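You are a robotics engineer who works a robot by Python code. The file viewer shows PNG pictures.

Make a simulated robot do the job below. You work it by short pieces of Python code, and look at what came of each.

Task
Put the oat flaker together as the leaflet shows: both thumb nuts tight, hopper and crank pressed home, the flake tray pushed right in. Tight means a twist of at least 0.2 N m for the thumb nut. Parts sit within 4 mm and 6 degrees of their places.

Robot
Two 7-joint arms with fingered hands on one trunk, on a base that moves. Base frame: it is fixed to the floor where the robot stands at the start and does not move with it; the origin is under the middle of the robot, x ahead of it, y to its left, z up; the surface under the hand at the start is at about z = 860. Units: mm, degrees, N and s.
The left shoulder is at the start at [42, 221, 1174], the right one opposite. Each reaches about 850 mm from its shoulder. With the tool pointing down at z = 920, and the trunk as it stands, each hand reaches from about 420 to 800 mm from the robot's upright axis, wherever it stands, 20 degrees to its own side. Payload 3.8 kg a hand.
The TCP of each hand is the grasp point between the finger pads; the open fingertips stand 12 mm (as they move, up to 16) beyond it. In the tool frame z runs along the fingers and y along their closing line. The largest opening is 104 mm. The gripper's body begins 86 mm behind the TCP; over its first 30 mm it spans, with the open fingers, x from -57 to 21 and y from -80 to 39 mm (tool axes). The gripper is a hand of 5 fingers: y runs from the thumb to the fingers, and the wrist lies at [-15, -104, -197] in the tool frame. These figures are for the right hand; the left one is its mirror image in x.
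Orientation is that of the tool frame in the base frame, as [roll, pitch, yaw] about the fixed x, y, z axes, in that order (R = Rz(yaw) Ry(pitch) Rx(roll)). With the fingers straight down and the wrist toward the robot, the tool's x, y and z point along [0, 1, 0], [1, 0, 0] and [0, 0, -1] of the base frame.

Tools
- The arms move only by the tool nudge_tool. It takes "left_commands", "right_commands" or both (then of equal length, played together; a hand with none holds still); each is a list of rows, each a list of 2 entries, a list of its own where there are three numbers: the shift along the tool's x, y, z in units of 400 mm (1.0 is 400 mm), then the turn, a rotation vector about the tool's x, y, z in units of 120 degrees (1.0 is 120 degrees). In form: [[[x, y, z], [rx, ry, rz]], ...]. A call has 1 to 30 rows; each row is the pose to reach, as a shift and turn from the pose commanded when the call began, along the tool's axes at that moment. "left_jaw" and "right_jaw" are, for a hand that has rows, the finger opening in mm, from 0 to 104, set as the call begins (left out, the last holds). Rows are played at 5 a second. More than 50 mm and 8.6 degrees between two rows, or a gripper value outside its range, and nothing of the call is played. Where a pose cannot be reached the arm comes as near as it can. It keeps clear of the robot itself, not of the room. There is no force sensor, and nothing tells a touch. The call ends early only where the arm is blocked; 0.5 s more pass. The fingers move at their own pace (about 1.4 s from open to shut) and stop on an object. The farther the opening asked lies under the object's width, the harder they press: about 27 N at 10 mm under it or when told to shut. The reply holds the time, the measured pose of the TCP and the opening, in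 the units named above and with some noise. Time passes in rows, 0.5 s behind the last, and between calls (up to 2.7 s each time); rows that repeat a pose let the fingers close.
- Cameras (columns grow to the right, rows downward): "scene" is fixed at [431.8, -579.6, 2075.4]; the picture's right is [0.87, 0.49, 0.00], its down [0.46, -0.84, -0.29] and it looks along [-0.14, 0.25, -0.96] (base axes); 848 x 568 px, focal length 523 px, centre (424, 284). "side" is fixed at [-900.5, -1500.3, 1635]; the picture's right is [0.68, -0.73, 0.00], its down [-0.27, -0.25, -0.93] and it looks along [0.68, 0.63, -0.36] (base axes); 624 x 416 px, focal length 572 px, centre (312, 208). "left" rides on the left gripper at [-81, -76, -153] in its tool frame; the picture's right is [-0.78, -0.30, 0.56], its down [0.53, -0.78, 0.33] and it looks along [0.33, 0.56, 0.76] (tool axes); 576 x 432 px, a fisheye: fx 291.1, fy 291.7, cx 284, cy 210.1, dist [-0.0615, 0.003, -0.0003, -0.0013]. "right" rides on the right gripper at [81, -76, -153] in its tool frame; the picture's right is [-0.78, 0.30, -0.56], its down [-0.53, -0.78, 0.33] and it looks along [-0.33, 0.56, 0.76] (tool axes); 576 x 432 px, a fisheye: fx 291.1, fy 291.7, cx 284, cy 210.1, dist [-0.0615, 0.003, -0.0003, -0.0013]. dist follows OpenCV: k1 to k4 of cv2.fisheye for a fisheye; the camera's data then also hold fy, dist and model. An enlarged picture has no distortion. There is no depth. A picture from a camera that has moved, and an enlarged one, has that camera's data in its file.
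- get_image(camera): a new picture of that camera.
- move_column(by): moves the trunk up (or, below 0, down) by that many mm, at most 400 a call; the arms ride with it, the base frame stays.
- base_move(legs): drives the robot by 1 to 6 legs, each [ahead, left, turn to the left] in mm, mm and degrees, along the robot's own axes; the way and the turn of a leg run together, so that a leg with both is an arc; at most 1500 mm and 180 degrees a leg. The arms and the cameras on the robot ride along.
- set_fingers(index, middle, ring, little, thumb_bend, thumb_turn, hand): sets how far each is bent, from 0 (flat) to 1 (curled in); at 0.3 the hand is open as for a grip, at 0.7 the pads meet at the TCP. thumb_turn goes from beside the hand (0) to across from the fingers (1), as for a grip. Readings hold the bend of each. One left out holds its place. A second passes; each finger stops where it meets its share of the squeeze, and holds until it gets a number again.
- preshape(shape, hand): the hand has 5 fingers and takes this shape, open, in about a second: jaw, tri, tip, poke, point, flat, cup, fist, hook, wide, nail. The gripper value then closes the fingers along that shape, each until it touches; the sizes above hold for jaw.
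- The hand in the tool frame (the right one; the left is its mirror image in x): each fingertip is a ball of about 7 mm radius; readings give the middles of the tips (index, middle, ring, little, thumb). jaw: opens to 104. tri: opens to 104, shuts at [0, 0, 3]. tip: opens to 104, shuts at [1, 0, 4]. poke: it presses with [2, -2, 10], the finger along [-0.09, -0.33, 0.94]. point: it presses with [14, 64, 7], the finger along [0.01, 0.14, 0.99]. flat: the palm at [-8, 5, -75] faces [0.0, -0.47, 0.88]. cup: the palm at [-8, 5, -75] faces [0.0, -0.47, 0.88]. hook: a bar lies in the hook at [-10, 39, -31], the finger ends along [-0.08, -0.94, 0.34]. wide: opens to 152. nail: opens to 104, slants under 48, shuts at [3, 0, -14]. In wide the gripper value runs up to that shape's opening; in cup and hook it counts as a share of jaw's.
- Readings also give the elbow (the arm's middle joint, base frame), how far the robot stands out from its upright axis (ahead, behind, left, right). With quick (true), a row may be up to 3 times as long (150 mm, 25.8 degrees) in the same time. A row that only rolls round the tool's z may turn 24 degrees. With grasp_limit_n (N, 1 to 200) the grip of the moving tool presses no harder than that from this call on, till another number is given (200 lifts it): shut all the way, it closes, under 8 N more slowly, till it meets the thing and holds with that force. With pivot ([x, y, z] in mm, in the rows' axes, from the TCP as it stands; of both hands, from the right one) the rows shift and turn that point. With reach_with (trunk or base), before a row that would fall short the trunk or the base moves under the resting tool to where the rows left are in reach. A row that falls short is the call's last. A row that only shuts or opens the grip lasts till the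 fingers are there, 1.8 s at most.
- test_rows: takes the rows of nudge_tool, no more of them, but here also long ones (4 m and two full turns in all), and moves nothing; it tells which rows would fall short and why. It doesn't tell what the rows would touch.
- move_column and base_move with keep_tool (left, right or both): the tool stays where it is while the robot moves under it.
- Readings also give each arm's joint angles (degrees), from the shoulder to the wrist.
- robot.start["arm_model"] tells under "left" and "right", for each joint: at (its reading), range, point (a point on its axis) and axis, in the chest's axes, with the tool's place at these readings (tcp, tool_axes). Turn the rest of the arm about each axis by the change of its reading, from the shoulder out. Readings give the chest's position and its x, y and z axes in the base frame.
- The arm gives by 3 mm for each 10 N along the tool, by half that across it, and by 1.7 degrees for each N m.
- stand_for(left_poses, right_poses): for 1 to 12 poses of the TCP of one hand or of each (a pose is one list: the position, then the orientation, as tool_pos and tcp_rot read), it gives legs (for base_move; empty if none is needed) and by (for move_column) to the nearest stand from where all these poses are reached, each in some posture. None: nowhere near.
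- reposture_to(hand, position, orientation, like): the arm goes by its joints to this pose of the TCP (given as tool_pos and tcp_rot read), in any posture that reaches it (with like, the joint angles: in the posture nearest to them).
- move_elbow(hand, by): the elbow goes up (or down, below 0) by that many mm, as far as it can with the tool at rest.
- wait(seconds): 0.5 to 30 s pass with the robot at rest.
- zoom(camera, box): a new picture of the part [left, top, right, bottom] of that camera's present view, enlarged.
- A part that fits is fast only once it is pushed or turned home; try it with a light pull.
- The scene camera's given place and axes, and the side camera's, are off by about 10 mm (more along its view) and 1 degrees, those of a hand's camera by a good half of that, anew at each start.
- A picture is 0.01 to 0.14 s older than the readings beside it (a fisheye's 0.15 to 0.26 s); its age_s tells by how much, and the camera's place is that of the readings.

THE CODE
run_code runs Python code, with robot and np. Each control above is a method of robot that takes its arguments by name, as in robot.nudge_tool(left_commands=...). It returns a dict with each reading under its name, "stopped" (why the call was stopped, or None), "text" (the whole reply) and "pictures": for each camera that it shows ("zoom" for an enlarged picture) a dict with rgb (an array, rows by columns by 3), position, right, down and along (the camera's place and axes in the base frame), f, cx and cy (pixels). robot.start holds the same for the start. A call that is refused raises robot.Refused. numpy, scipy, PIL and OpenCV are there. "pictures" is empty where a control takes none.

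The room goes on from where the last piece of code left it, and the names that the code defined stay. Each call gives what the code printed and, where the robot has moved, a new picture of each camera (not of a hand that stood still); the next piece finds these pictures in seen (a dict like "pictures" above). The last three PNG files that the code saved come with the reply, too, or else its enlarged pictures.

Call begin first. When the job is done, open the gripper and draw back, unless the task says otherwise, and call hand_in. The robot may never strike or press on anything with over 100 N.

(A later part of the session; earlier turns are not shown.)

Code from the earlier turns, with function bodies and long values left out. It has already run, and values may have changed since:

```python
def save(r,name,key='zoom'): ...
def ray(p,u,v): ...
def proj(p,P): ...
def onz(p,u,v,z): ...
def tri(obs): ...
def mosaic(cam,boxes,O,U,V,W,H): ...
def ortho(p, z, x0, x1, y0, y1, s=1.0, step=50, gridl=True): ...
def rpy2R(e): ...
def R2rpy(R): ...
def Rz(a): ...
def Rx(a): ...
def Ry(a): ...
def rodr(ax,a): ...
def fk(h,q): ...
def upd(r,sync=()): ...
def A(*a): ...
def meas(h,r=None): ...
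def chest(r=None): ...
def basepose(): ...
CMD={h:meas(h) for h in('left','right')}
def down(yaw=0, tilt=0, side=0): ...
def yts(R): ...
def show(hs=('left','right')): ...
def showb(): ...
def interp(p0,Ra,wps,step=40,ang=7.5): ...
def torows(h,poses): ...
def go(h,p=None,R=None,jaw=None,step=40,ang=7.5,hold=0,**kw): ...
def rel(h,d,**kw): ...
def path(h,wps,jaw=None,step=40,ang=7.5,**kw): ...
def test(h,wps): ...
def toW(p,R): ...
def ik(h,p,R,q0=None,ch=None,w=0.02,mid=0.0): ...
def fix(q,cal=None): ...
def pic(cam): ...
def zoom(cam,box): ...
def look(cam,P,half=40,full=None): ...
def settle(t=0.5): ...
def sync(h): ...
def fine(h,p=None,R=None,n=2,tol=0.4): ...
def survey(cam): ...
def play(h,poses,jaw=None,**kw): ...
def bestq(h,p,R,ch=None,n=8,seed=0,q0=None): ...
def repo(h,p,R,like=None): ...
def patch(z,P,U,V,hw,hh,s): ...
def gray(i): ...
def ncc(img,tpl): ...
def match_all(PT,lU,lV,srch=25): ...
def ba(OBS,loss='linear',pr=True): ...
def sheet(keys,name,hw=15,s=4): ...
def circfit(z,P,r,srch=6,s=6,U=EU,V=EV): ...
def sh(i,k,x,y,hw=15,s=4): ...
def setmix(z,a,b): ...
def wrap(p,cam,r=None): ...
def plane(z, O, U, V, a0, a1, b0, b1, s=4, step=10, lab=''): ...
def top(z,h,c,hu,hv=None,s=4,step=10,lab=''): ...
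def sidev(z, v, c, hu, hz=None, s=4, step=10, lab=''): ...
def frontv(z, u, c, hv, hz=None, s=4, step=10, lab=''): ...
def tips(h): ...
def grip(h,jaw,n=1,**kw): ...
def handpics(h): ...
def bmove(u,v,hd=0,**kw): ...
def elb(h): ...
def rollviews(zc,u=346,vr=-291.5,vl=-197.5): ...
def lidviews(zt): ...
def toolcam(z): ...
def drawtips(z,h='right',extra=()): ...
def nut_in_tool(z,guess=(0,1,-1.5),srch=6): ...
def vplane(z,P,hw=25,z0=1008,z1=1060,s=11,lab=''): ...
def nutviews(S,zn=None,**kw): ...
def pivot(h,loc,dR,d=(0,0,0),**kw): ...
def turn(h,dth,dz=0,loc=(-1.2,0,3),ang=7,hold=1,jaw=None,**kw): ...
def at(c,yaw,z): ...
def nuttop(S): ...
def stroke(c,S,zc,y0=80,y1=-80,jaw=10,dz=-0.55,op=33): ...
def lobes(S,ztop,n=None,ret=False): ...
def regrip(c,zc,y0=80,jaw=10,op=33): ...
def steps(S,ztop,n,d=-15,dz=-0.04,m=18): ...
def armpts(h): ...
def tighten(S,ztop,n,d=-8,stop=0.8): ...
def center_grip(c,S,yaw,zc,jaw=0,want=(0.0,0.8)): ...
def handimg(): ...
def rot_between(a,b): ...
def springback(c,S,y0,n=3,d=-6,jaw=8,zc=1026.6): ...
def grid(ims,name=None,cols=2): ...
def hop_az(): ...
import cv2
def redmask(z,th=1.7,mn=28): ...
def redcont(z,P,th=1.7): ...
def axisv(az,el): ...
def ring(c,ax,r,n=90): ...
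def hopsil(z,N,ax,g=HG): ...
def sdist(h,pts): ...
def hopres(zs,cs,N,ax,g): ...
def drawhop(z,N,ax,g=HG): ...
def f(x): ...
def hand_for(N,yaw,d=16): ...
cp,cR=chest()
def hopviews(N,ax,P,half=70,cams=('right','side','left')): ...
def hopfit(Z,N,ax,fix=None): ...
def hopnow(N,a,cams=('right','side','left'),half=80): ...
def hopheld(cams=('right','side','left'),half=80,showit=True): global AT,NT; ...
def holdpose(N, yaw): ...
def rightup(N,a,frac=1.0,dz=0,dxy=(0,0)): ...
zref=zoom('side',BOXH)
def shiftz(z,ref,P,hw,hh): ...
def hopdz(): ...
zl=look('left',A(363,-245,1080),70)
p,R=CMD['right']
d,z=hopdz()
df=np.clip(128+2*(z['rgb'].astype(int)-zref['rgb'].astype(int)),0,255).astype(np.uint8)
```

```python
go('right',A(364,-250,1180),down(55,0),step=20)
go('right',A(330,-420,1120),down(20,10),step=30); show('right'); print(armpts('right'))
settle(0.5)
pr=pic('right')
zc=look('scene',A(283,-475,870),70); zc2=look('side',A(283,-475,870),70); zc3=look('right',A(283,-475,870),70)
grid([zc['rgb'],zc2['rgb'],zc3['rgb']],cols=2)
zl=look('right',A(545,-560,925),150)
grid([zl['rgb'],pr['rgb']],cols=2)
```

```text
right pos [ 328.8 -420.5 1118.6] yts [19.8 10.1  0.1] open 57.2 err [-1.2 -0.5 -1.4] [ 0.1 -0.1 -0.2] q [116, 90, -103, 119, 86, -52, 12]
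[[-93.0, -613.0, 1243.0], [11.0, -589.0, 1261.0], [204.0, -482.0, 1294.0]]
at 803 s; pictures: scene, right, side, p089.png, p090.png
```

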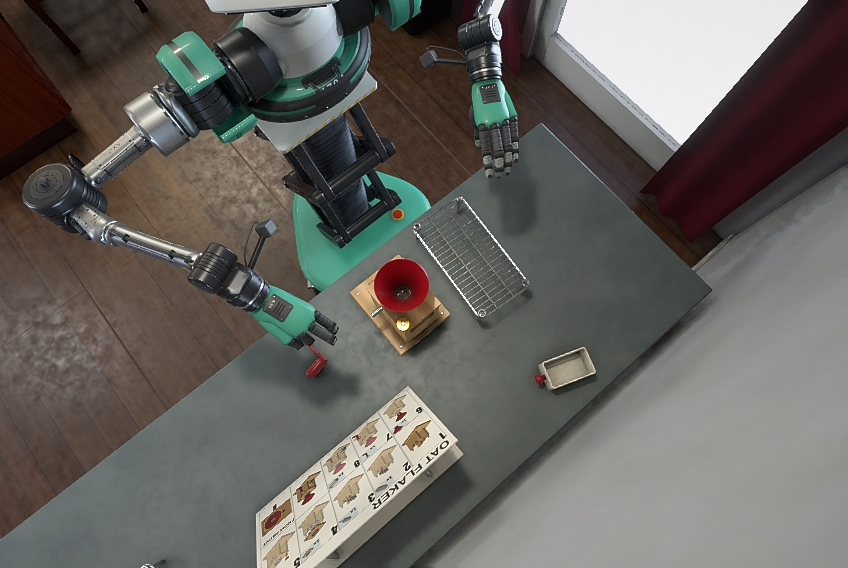

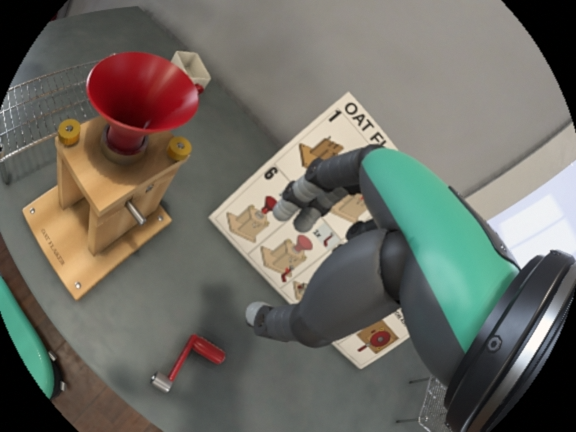

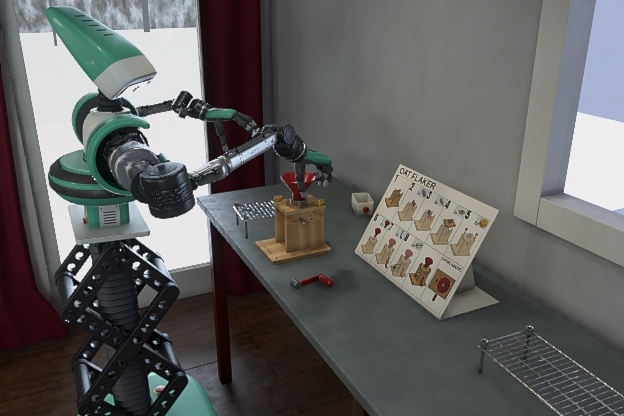

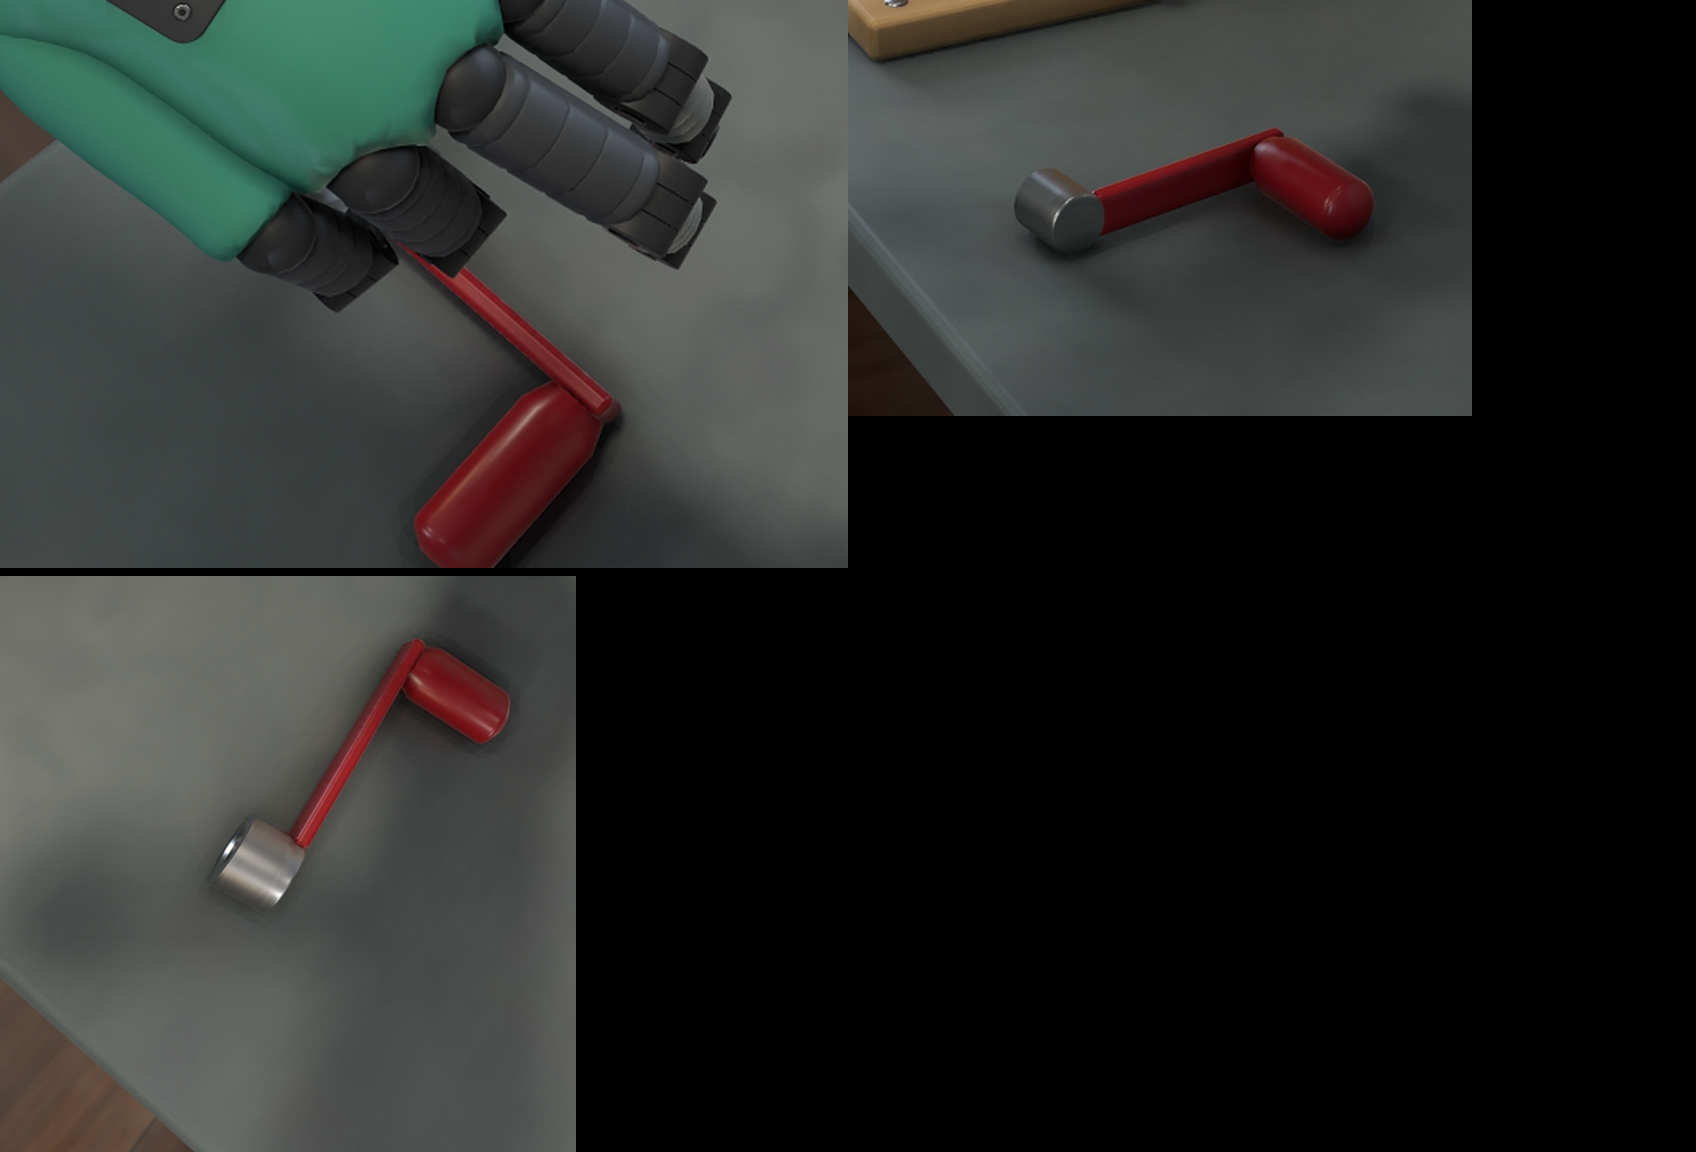

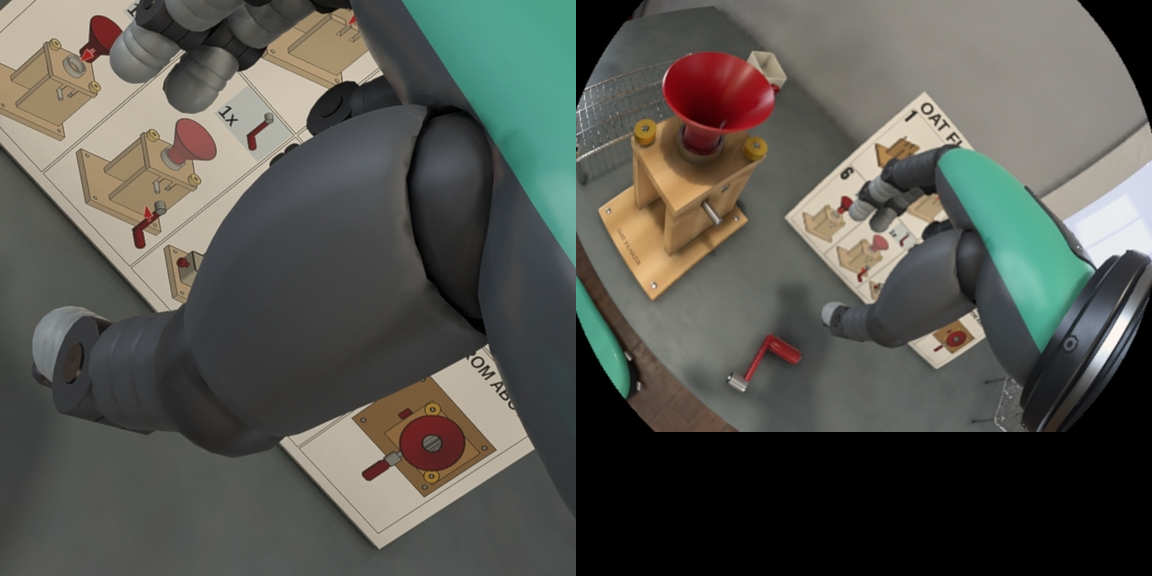

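```python
go('right',A(300,-640,1060),down(10,20),step=30); show('right'); print(armpts('right'))
settle(0.5)
pr=pic('right')
zc=look('scene',A(275,-480,870),65); zc2=look('side',A(275,-480,870),65); zc3=look('right',A(275,-480,870),75)
ims=[top(z,871,(275,-480),65,55,s=5) for z in (zc,zc2,zc3) if z is not None]
grid(ims,cols=3)
za=look('scene',A(540,-560,920),70); zb=look('scene',A(540,-700,920),70)
grid([np.rot90(za['rgb'],2).copy(),np.rot90(zb['rgb'],2).copy()],cols=2)
```

```text
right pos [ 299.  -643.4 1060.3] yts [10.1 20.1 -0.2] open 57.2 err [-1.  -3.4  0.3] [-0.2 -0.1  0. ] q [122, 110, -115, 99, 106, -40, -30]
[[-181.0, -605.0, 1195.0], [-82.0, -650.0, 1197.0], [138.0, -685.0, 1209.0]]
at 806 s; pictures: scene, right, side, p091.png, p092.png
```

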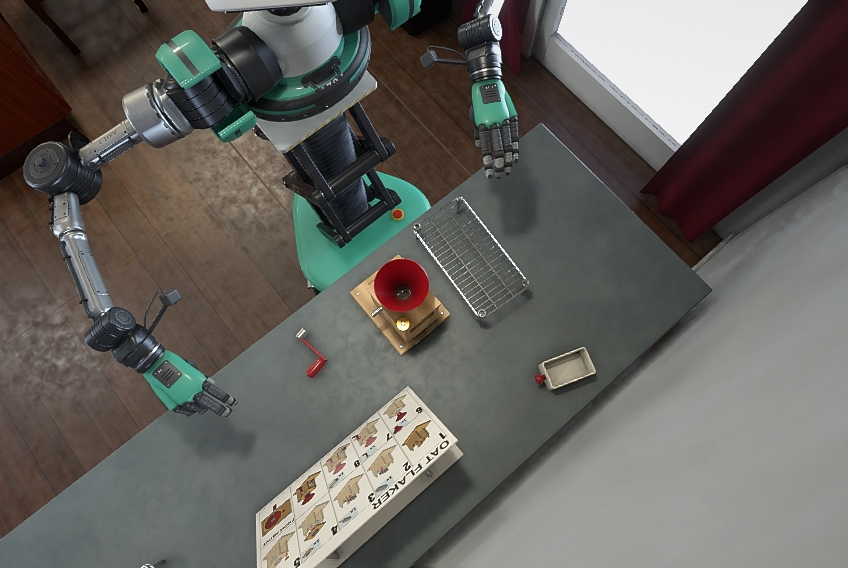

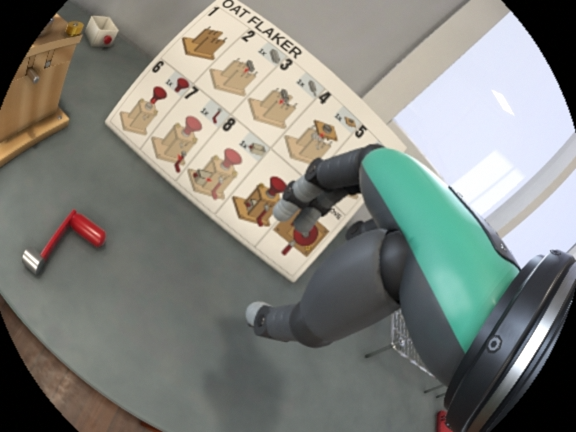

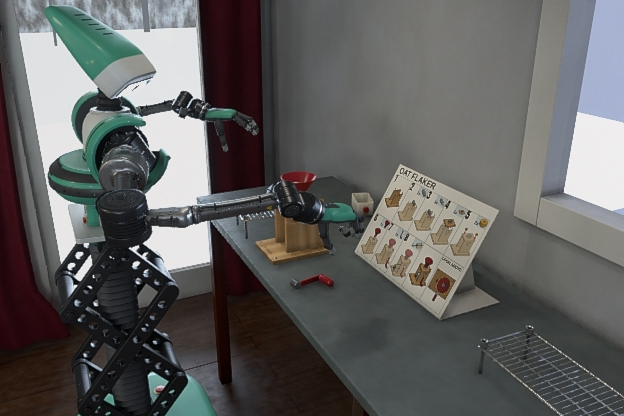

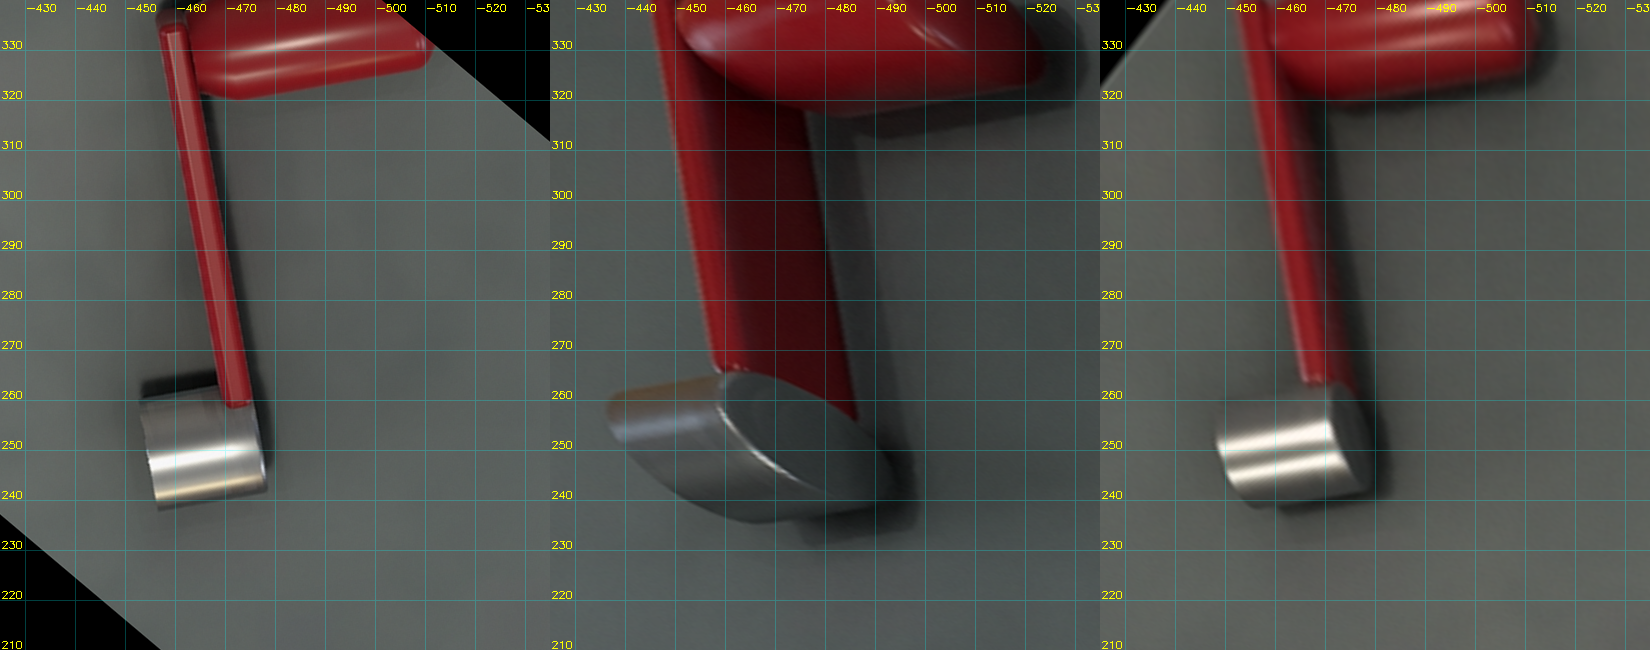

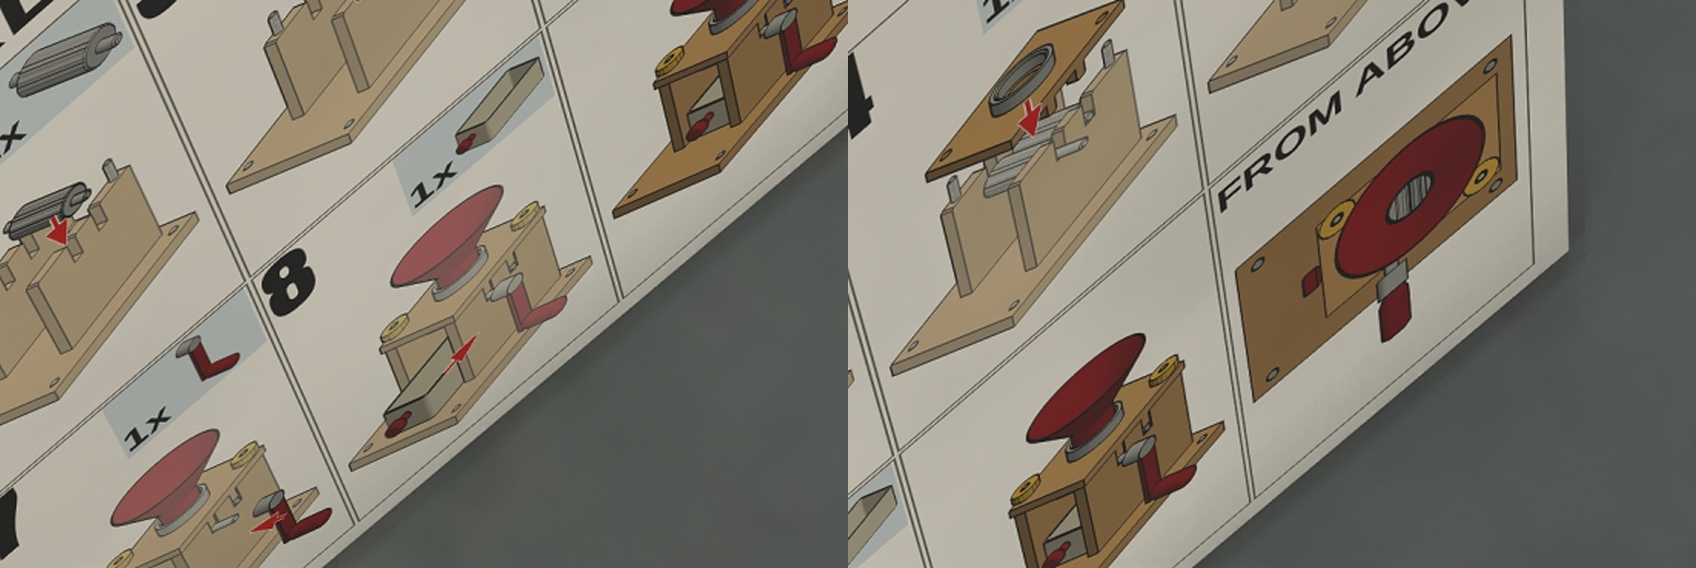

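```python
im=np.rot90(zb['rgb'],2).copy()
src=np.float32([[387,270],[407,403],[669,180],[663,36]]); S=4
def uvp(u,v): return [(u-230)*S,(-160-v)*S]
H=cv2.getPerspectiveTransform(src,np.float32([uvp(243,-169),uvp(243,-320),uvp(438,-320),uvp(438,-169)]))
w=cv2.warpPerspective(im,H,(220*S,230*S),flags=cv2.INTER_CUBIC); w=np.clip(w.astype(float)*1.5,0,255).astype(np.uint8)
for u in range(240,450,20): cv2.line(w,((u-230)*S,0),((u-230)*S,920),(0,160,160),1); cv2.putText(w,str(u),((u-230)*S+2,12),0,0.4,(0,0,255),1)
for v in range(-170,-390,-10): cv2.line(w,(0,(-160-v)*S),(880,(-160-v)*S),(0,160,160),1); cv2.putText(w,str(v),(2,(-160-v)*S-2),0,0.4,(0,0,255),1)
zc=look('scene',A(295,-480,870),85)
grid([w,top(zc,871,(295,-482),65,45,s=7)],cols=2)
zs=look('scene',A(346.5,-305,975),35); zd=look('side',A(346.5,-305,975),35); zr=look('right',A(346.5,-305,975),35)
grid([top(zs,975,(346.5,-305),25,25,s=11,step=5),sidev(zd,-319.5,(346.5,975),25,25,s=11,step=5),sidev(zr,-319.5,(346.5,975),25,25,s=11,step=5)],cols=3)
```

```text
at 806 s; pictures: p093.png, p094.png
```

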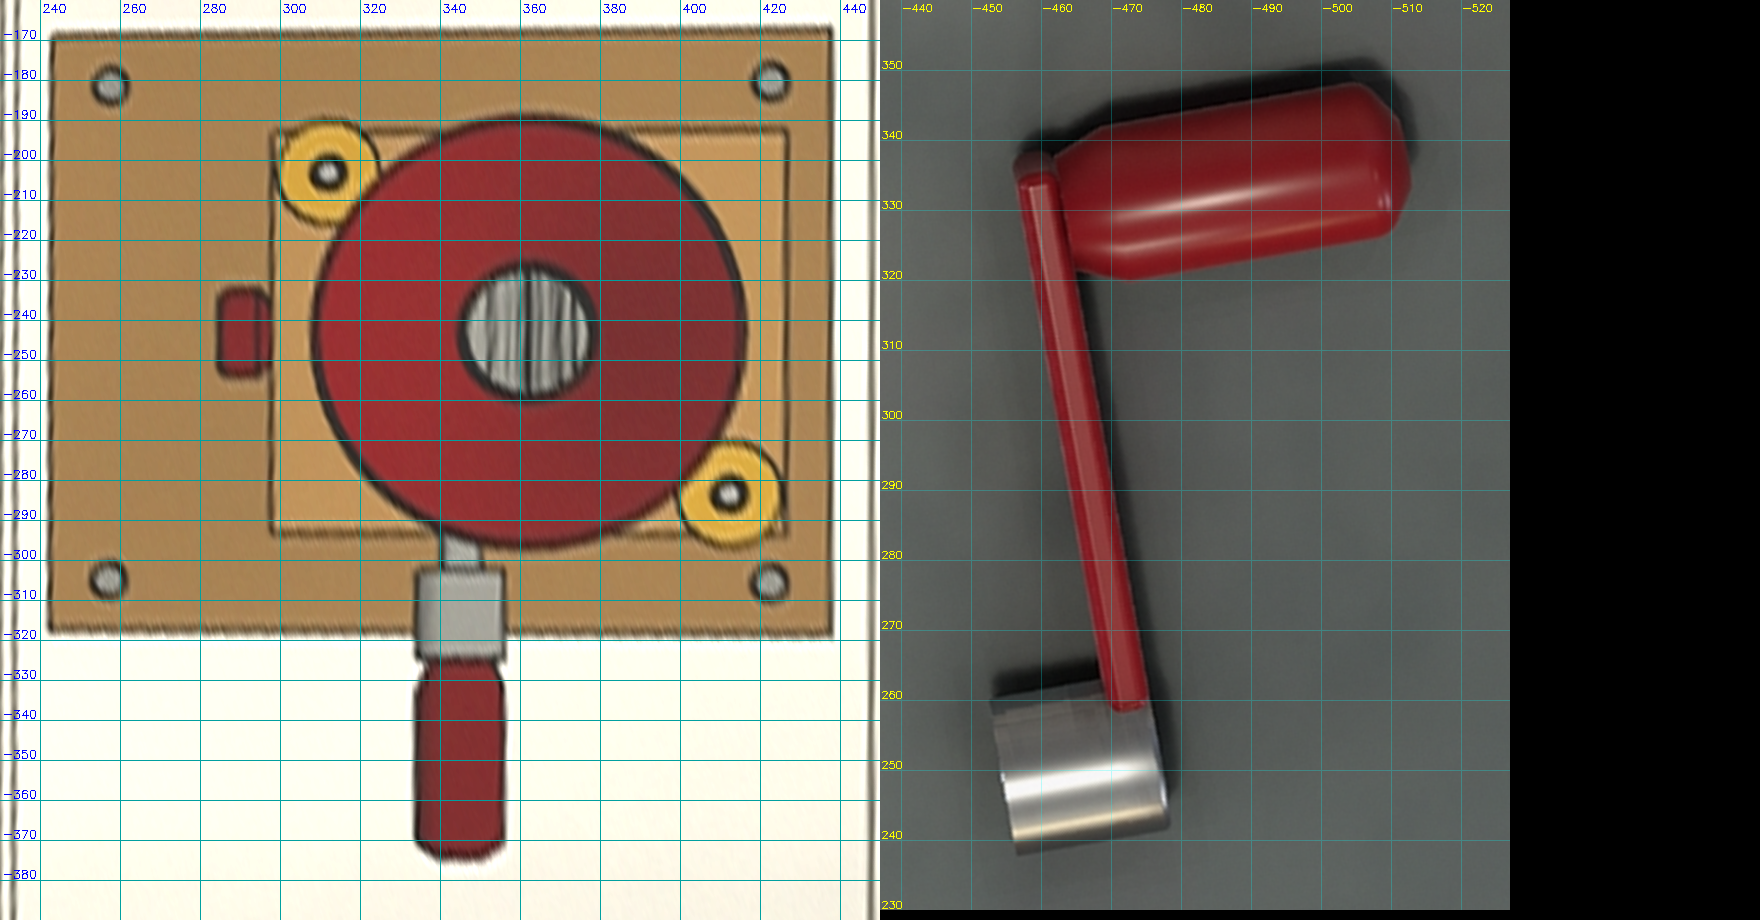

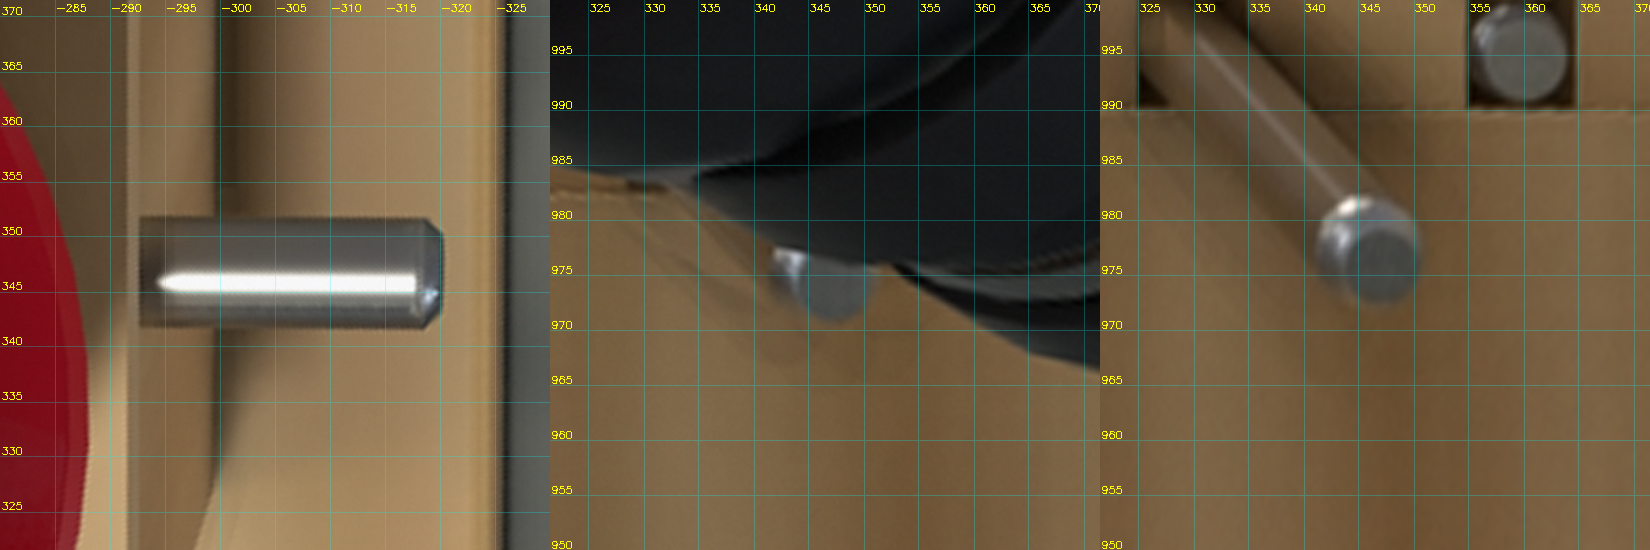

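```python
SH=A(346.7,-320.0,975.0)   # shaft end
a0=axisv(99.2,0); r0=axisv(9.2,0); HF0=A(248.9,-454.7,871)
G0=HF0+79*r0-50*a0
ROLL=16
Rg=down(9.2,0,ROLL); pg=G0+A(0,0,1)-Rg[:,2]*3.5
def crankR(th): return Ry(th)   # columns: r, a, -n
Rc0=np.stack([r0,a0,A(0,0,1)],1)
TR=Rc0.T@Rg; TP=Rc0.T@(pg-HF0)     # tool in crank frame
def toolfor(HF,th,tilt=None,roll=None):
    Rc=crankR(th); R=Rc@TR; p=HF+Rc@TP
    if tilt is not None:
        g=p+R[:,2]*3.5; R=down(0,tilt,ROLL if roll is None else roll); p=g-R[:,2]*3.5
    return p,R
def camclear(p,R):
    c=p+R@A(81,-76,-153)
    pts=np.vstack([ring(A(363,-245,1095),A(0,0,1.),54),ring(A(363,-245,1070),A(0,0,1.),37),ring(A(411.5,-284.5,1026),A(0,0,1.),13),[[u,-294,1011] for u in range(297,428,5)]])
    return c.round(),round(np.linalg.norm(pts-c,axis=1).min())
for base in [(-200,-400,0),(-170,-430,0)]:
    ch=(A(base[0]-13,base[1],1240),cR if False else Ry(3.5))
    print(base)
    HF=A(346.7,-306,975)
    for lab,(p,R) in [('pick',(pg,Rg)),('in0',toolfor(HF,0)),('in30',toolfor(HF,30)),('in45',toolfor(HF,45)),('rel',toolfor(HF,45,0,28)),('65',toolfor(HF,65,0,28)),('90',toolfor(HF,90,0,28)),('press',(A(346,-335,978),down(-19,0,68)))]:
        q,e=bestq('right',p,R,ch,q0=[90,60,-90,90,80,-60,20])
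        print('  ',lab,p.round(),q.round().astype(int).tolist(),round(e,1),camclear(p,R),(ch[0]+fk('right',q)[2]@ch[1].T).round()[[3,5]].tolist())
```

```text
(-200, -400, 0)
   pick [ 335. -492.  875.] [59, 46, -76, 97, 46, -46, 55] 0.0 (array([ 254., -469., 1045.]), 184) [[17.0, -809.0, 1117.0], [243.0, -577.0, 1061.0]]
   in0 [ 426. -357.  979.] [77, 16, -78, 72, 48, -60, 66] 0.0 (array([ 350., -321., 1149.]), 59) [[105.0, -674.0, 1163.0], [321.0, -426.0, 1165.0]]
   in30 [ 417. -357.  939.] [85, -12, -88, 11, 94, -69, 31] 4.5 (array([ 436., -321., 1124.]), 59) [[103.0, -530.0, 1197.0], [413.0, -428.0, 1152.0]]
   in45 [ 406. -357.  922.] [83, -11, -89, 11, 98, -74, 32] 31.7 (array([ 472., -321., 1096.]), 79) [[103.0, -536.0, 1189.0], [413.0, -440.0, 1134.0]]
   rel [ 403. -358.  923.] [65, 22, -74, 78, 44, -47, 70] 0.0 (array([ 327., -358., 1096.]), 65) [[77.0, -706.0, 1111.0], [299.0, -464.0, 1090.0]]
   65 [ 381. -358.  907.] [64, 25, -77, 83, 40, -46, 75] 0.0 (array([ 305., -358., 1080.]), 75) [[71.0, -718.0, 1107.0], [277.0, -463.0, 1074.0]]
   90 [ 348. -358.  899.] [57, 27, -72, 91, 34, -51, 77] 0.0 (array([ 272., -358., 1072.]), 92) [[50.0, -730.0, 1082.0], [243.0, -463.0, 1066.0]]
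   press [ 346. -335.  978.] [27, 22, -46, 103, 4, -34, 106] 0.0 (array([ 238., -416., 1110.]), 158) [[-43.0, -711.0, 991.0], [186.0, -479.0, 1038.0]]
(-170, -430, 0)
   pick [ 335. -492.  875.] [59, 45, -78, 103, 40, -49, 64] 0.0 (array([ 254., -469., 1045.]), 184) [[47.0, -836.0, 1114.0], [243.0, -577.0, 1061.0]]
   in0 [ 426. -357.  979.] [77, 15, -80, 77, 45, -63, 73] 0.0 (array([ 350., -321., 1149.]), 59) [[136.0, -698.0, 1161.0], [321.0, -426.0, 1165.0]]
   in30 [ 417. -357.  939.] [83, -5, -83, 32, 83, -71, 44] 0.0 (array([ 436., -321., 1124.]), 59) [[141.0, -597.0, 1187.0], [420.0, -426.0, 1152.0]]
   in45 [ 406. -357.  922.] [83, -14, -89, 11, 98, -76, 35] 20.3 (array([ 472., -321., 1096.]), 79) [[128.0, -550.0, 1188.0], [432.0, -437.0, 1131.0]]
   rel [ 403. -358.  923.] [61, 21, -72, 84, 37, -52, 75] 0.0 (array([ 327., -358., 1096.]), 65) [[101.0, -727.0, 1095.0], [299.0, -463.0, 1090.0]]
   65 [ 381. -358.  907.] [62, 23, -77, 88, 34, -51, 82] 0.0 (array([ 305., -358., 1080.]), 75) [[99.0, -740.0, 1098.0], [277.0, -463.0, 1074.0]]
   90 [ 348. -358.  899.] [59, 26, -77, 95, 29, -53, 86] 0.0 (array([ 272., -358., 1072.]), 92) [[87.0, -752.0, 1086.0], [243.0, -464.0, 1066.0]]
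   press [ 346. -335.  978.] [21, 16, -43, 106, -2, -38, 102] 0.0 (array([ 238., -416., 1110.]), 158) [[-39.0, -710.0, 970.0], [186.0, -479.0, 1038.0]]
at 806 s; pictures: none, as the robot has not moved
```

```python
go('left',A(270,200,1220),down(-10,15)); show('left')
go('right',A(310,-380,1130),down(15,5,10),jaw=40); show('right')
bmove(-135,-330,0); show('right'); show('left')
print(test('right',[(pg-Rg[:,2]*60,Rg),(pg,Rg)]))
go('right',pg-Rg[:,2]*45,Rg,step=25); show('right'); print(armpts('right')); settle(0.5)
zr=look('right',G0-r0*35+a0*20,75); zd=look('side',G0,70)
def crankpts(HF,Rc):
    r,a=Rc[:,0],Rc[:,1]
    return np.vstack([ring(HF,a,11,24),ring(HF-22*a,a,11,24),ring(HF+79*r-30*a,a,11,24),ring(HF+79*r-67*a,a,11,24)])
def drawpts(z,P,im=None,col=(0,255,0)):
    im=z['rgb'].copy() if im is None else im
    for p in proj(z,P): cv2.circle(im,(int(round(p[0])),int(round(p[1]))),1,col,-1)
    return im
grid([drawpts(zr,crankpts(HF0,Rc0)),drawpts(zd,crankpts(HF0,Rc0))],cols=2)
```

```text
left pos [ 269.3  199.8 1221.8] yts [-9.8 15.1  0.1] open 103.9 err [-0.7 -0.2  1.8] [ 0.1 -0.1  0.2] q [42, 113, -16, 132, 96, -48, 31]
right pos [ 309.  -379.5 1130.4] yts [15.1  4.9 10. ] open 37.8 err [-1.   0.5  0.4] [0.  0.1 0.1] q [117, 87, -102, 120, 92, -57, 22]
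base [-135.9 -330.7    0. ] chest [-149.  -330.1 1241.1] trunk [-312.0, 144.0] t 812.7
right pos [ 322.6 -610.7 1128.8] yts [15.   5.   9.9] open 37.8 err [0. 0. 0.] [0. 0. 0.] q [117, 87, -102, 120, 92, -57, 22]
left pos [ 284.4  -31.3 1223. ] yts [-10.   15.2   0.2] open 103.9 err [0. 0. 0.] [0. 0. 0.] q [41, 113, -16, 132, 96, -48, 31]
every row is in reach
right fingertips at the last pose, as now bent (base frame): [[165.0, -575.0, 874.0], [161.0, -591.0, 870.0], [121.0, -616.0, 921.0], [118.0, -629.0, 925.0], [109.0, -572.0, 872.0]]
right pos [ 337.1 -504.   918.5] yts [ 9.4  0.1 16. ] open 37.7 err [ 0.1  0.7 -0.1] [ 0.  -0.1  0.2] q [92, 67, -112, 116, 53, -34, 64]
[[31.0, -809.0, 1228.0], [114.0, -752.0, 1185.0], [245.0, -590.0, 1106.0]]
at 816 s; pictures: scene, right, left, side, p095.png
```

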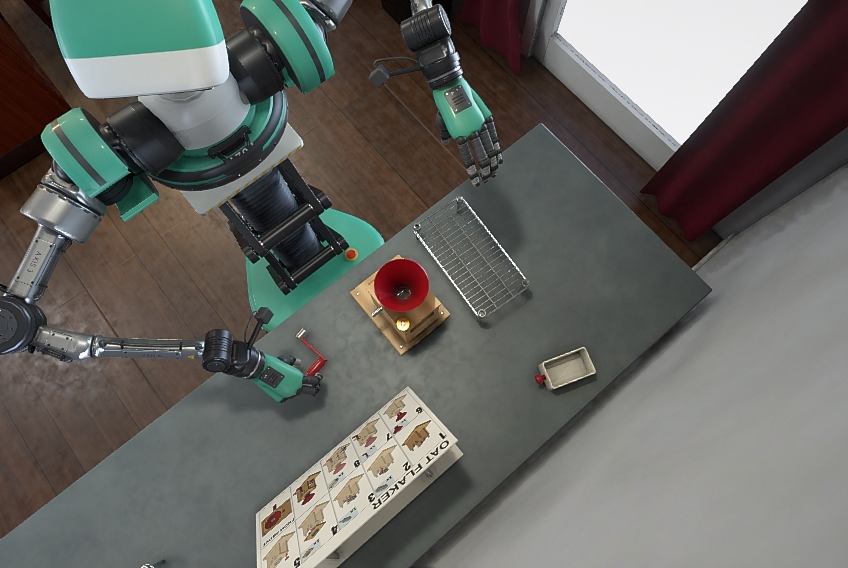

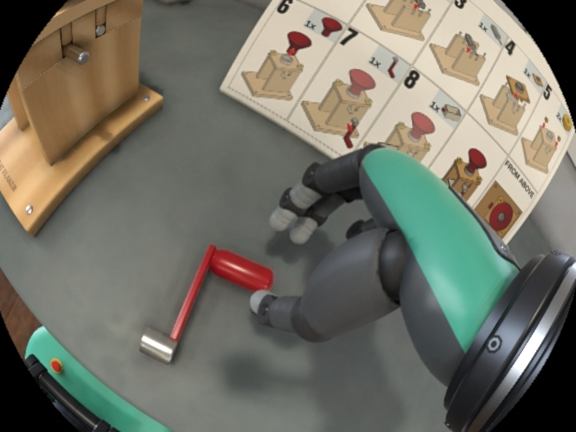

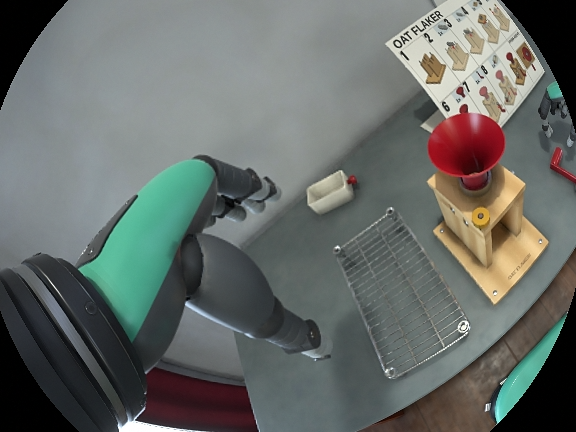

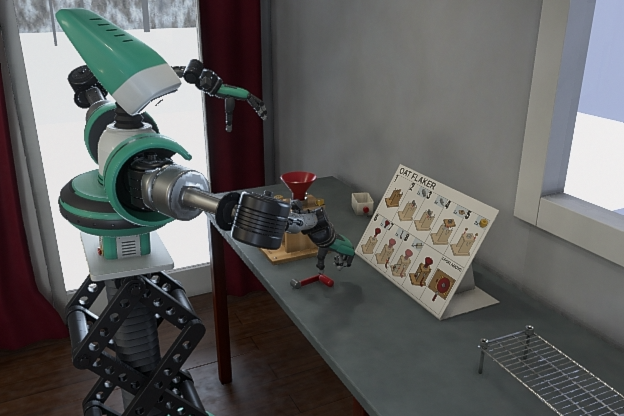

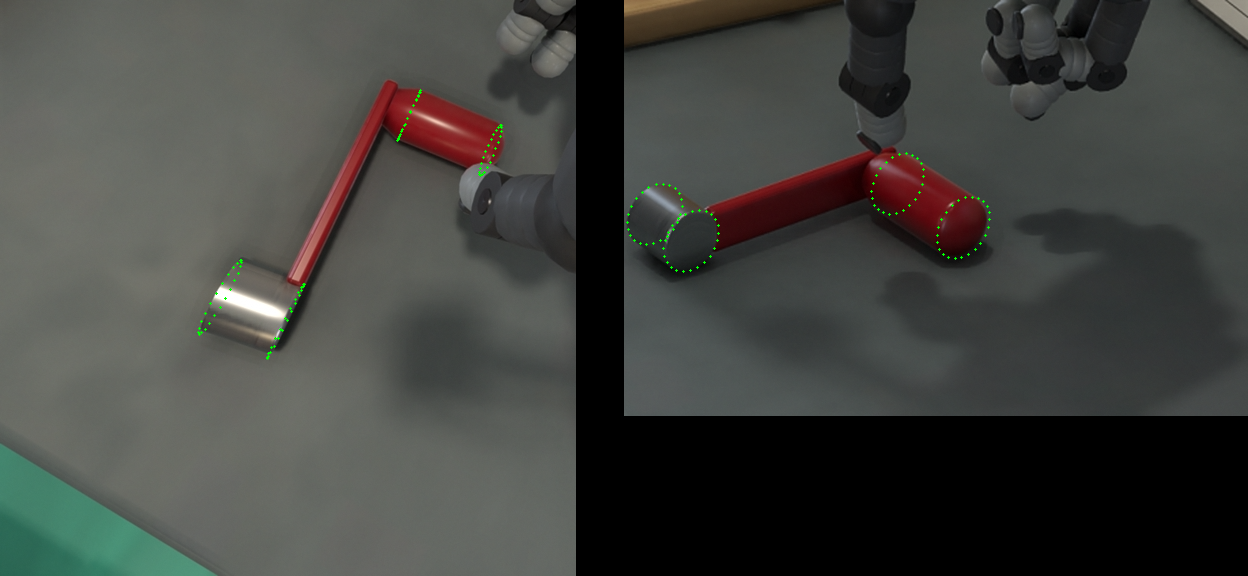

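```python
go('right',pg-Rg[:,2]*12,Rg,step=12); go('right',pg,Rg,step=4,hold=1); show('right')
grip('right',26,n=2); zd0=look('side',G0,45); zr0=look('right',G0,45)
grip('right',10,n=4); show('right'); tips('right')
zr=look('right',G0-r0*35+a0*20,75); zd=look('side',G0-r0*35,70)
grid([zr0['rgb'],zd0['rgb'],drawpts(zr,crankpts(HF0,Rc0)),drawpts(zd,crankpts(HF0,Rc0))],cols=2)
```

```text
right pos [ 335.1 -492.7  875.9] yts [ 9.3  0.  16.1] open 37.7 err [ 0.1 -0.3  0.5] [0.1 0.  0.1] q [87, 62, -114, 112, 44, -31, 73]
right pos [ 335.1 -492.9  876. ] yts [ 9.3  0.  16.1] open 15.8 err [ 0.1 -0.6  0.6] [0.1 0.  0.1] q [87, 62, -114, 112, 44, -31, 73]
right tri open 15.8 bend [0.64, 0.63, 1.0, 1.0, 0.64, 1.0] tips [[9.2, 15.2, 4.5], [-8.4, 15.6, 3.6], [-25.4, -7.1, -64.4], [-35.9, -6.8, -69.7], [0.0, -15.6, 3.0]]
at 821 s; pictures: scene, right, side, p096.png
```

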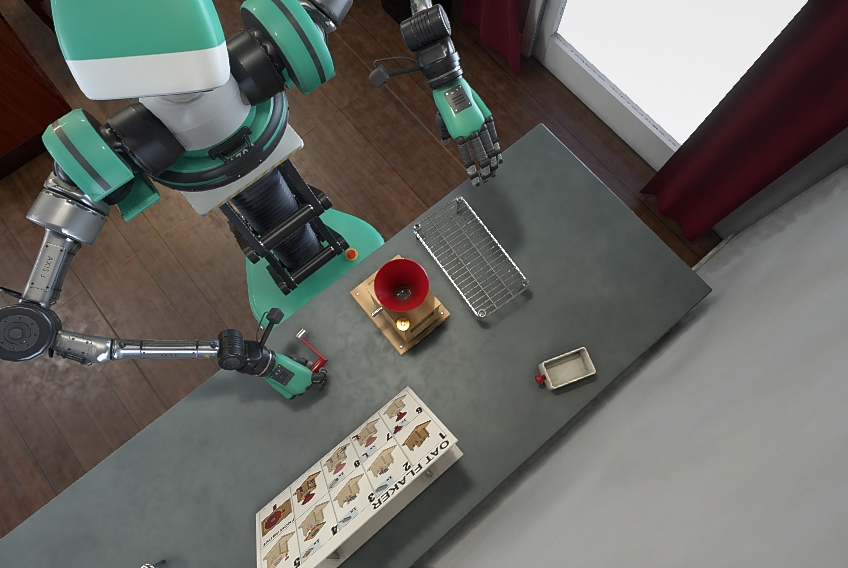

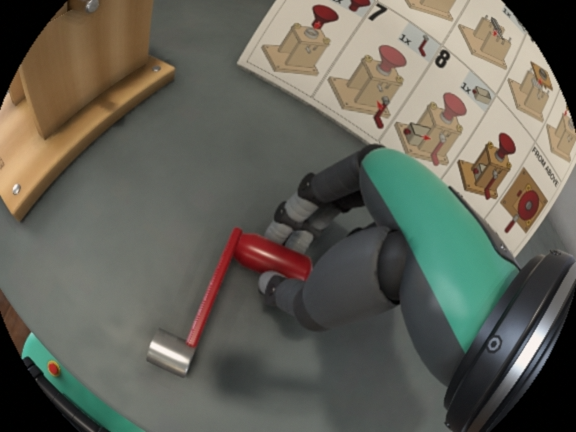

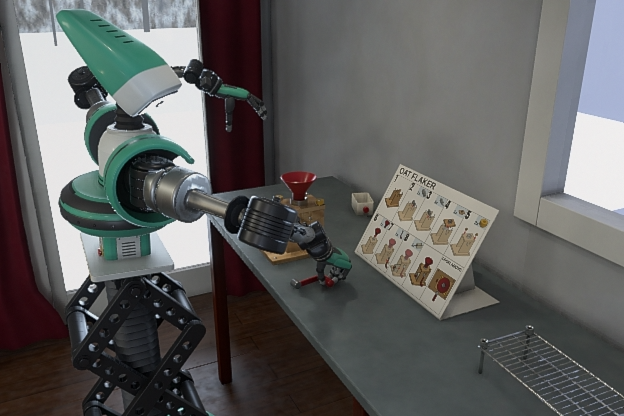

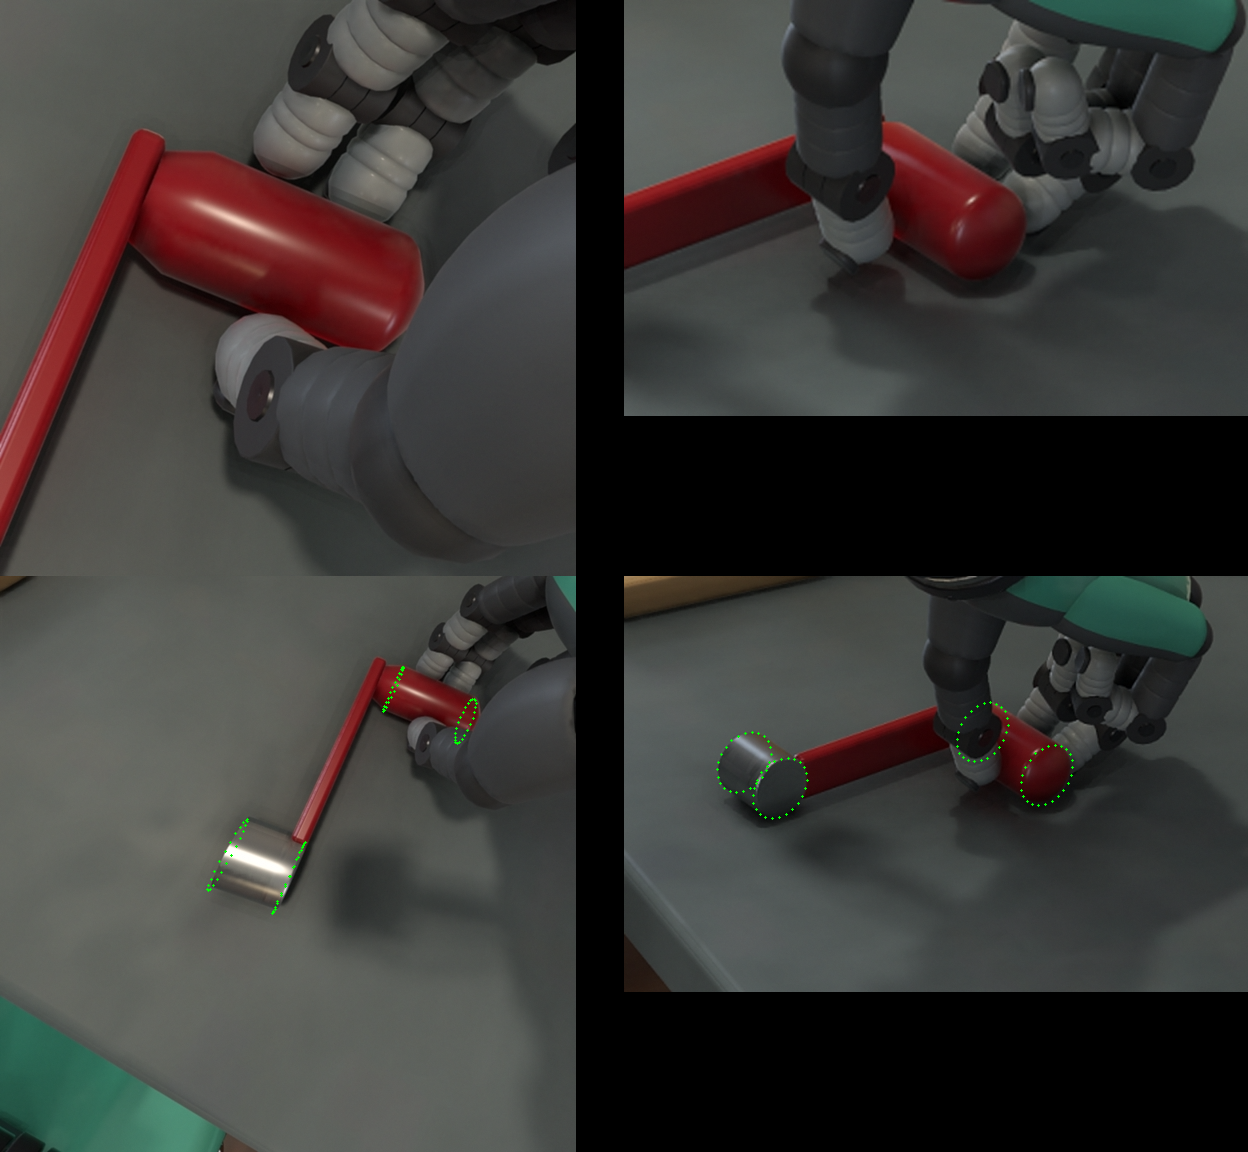

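```python
p0,R0m=meas('right'); HT=R0m.T@(HF0-p0); CT=R0m.T@Rc0
def crankpred():
    p,R=meas('right'); return p+R@HT,R@CT
rel('right',(0,0,20),step=5,hold=1); show('right'); tips('right'); settle(1.0)
HF,Rc=crankpred()
c=HF+Rc@A(40,-30,0)
zr=look('right',c,70); zd=look('side',c,60); zs=look('scene',c,60)
grid([drawpts(z,crankpts(HF,Rc)) for z in (zr,zd,zs)],cols=2)
```

```text
right pos [ 334.6 -493.5  895.6] yts [ 9.3  0.1 16.1] open 16.2 err [-0.5 -1.1  0.2] [ 0.1 -0.1  0.1] q [89, 64, -113, 115, 47, -33, 70]
right tri open 16.2 bend [0.64, 0.63, 1.0, 1.0, 0.64, 1.0] tips [[9.2, 15.2, 4.5], [-8.4, 15.6, 3.6], [-25.3, -3.9, -66.7], [-36.5, -4.6, -70.4], [0.0, -15.6, 3.0]]
at 823 s; pictures: scene, right, side, p097.png
```

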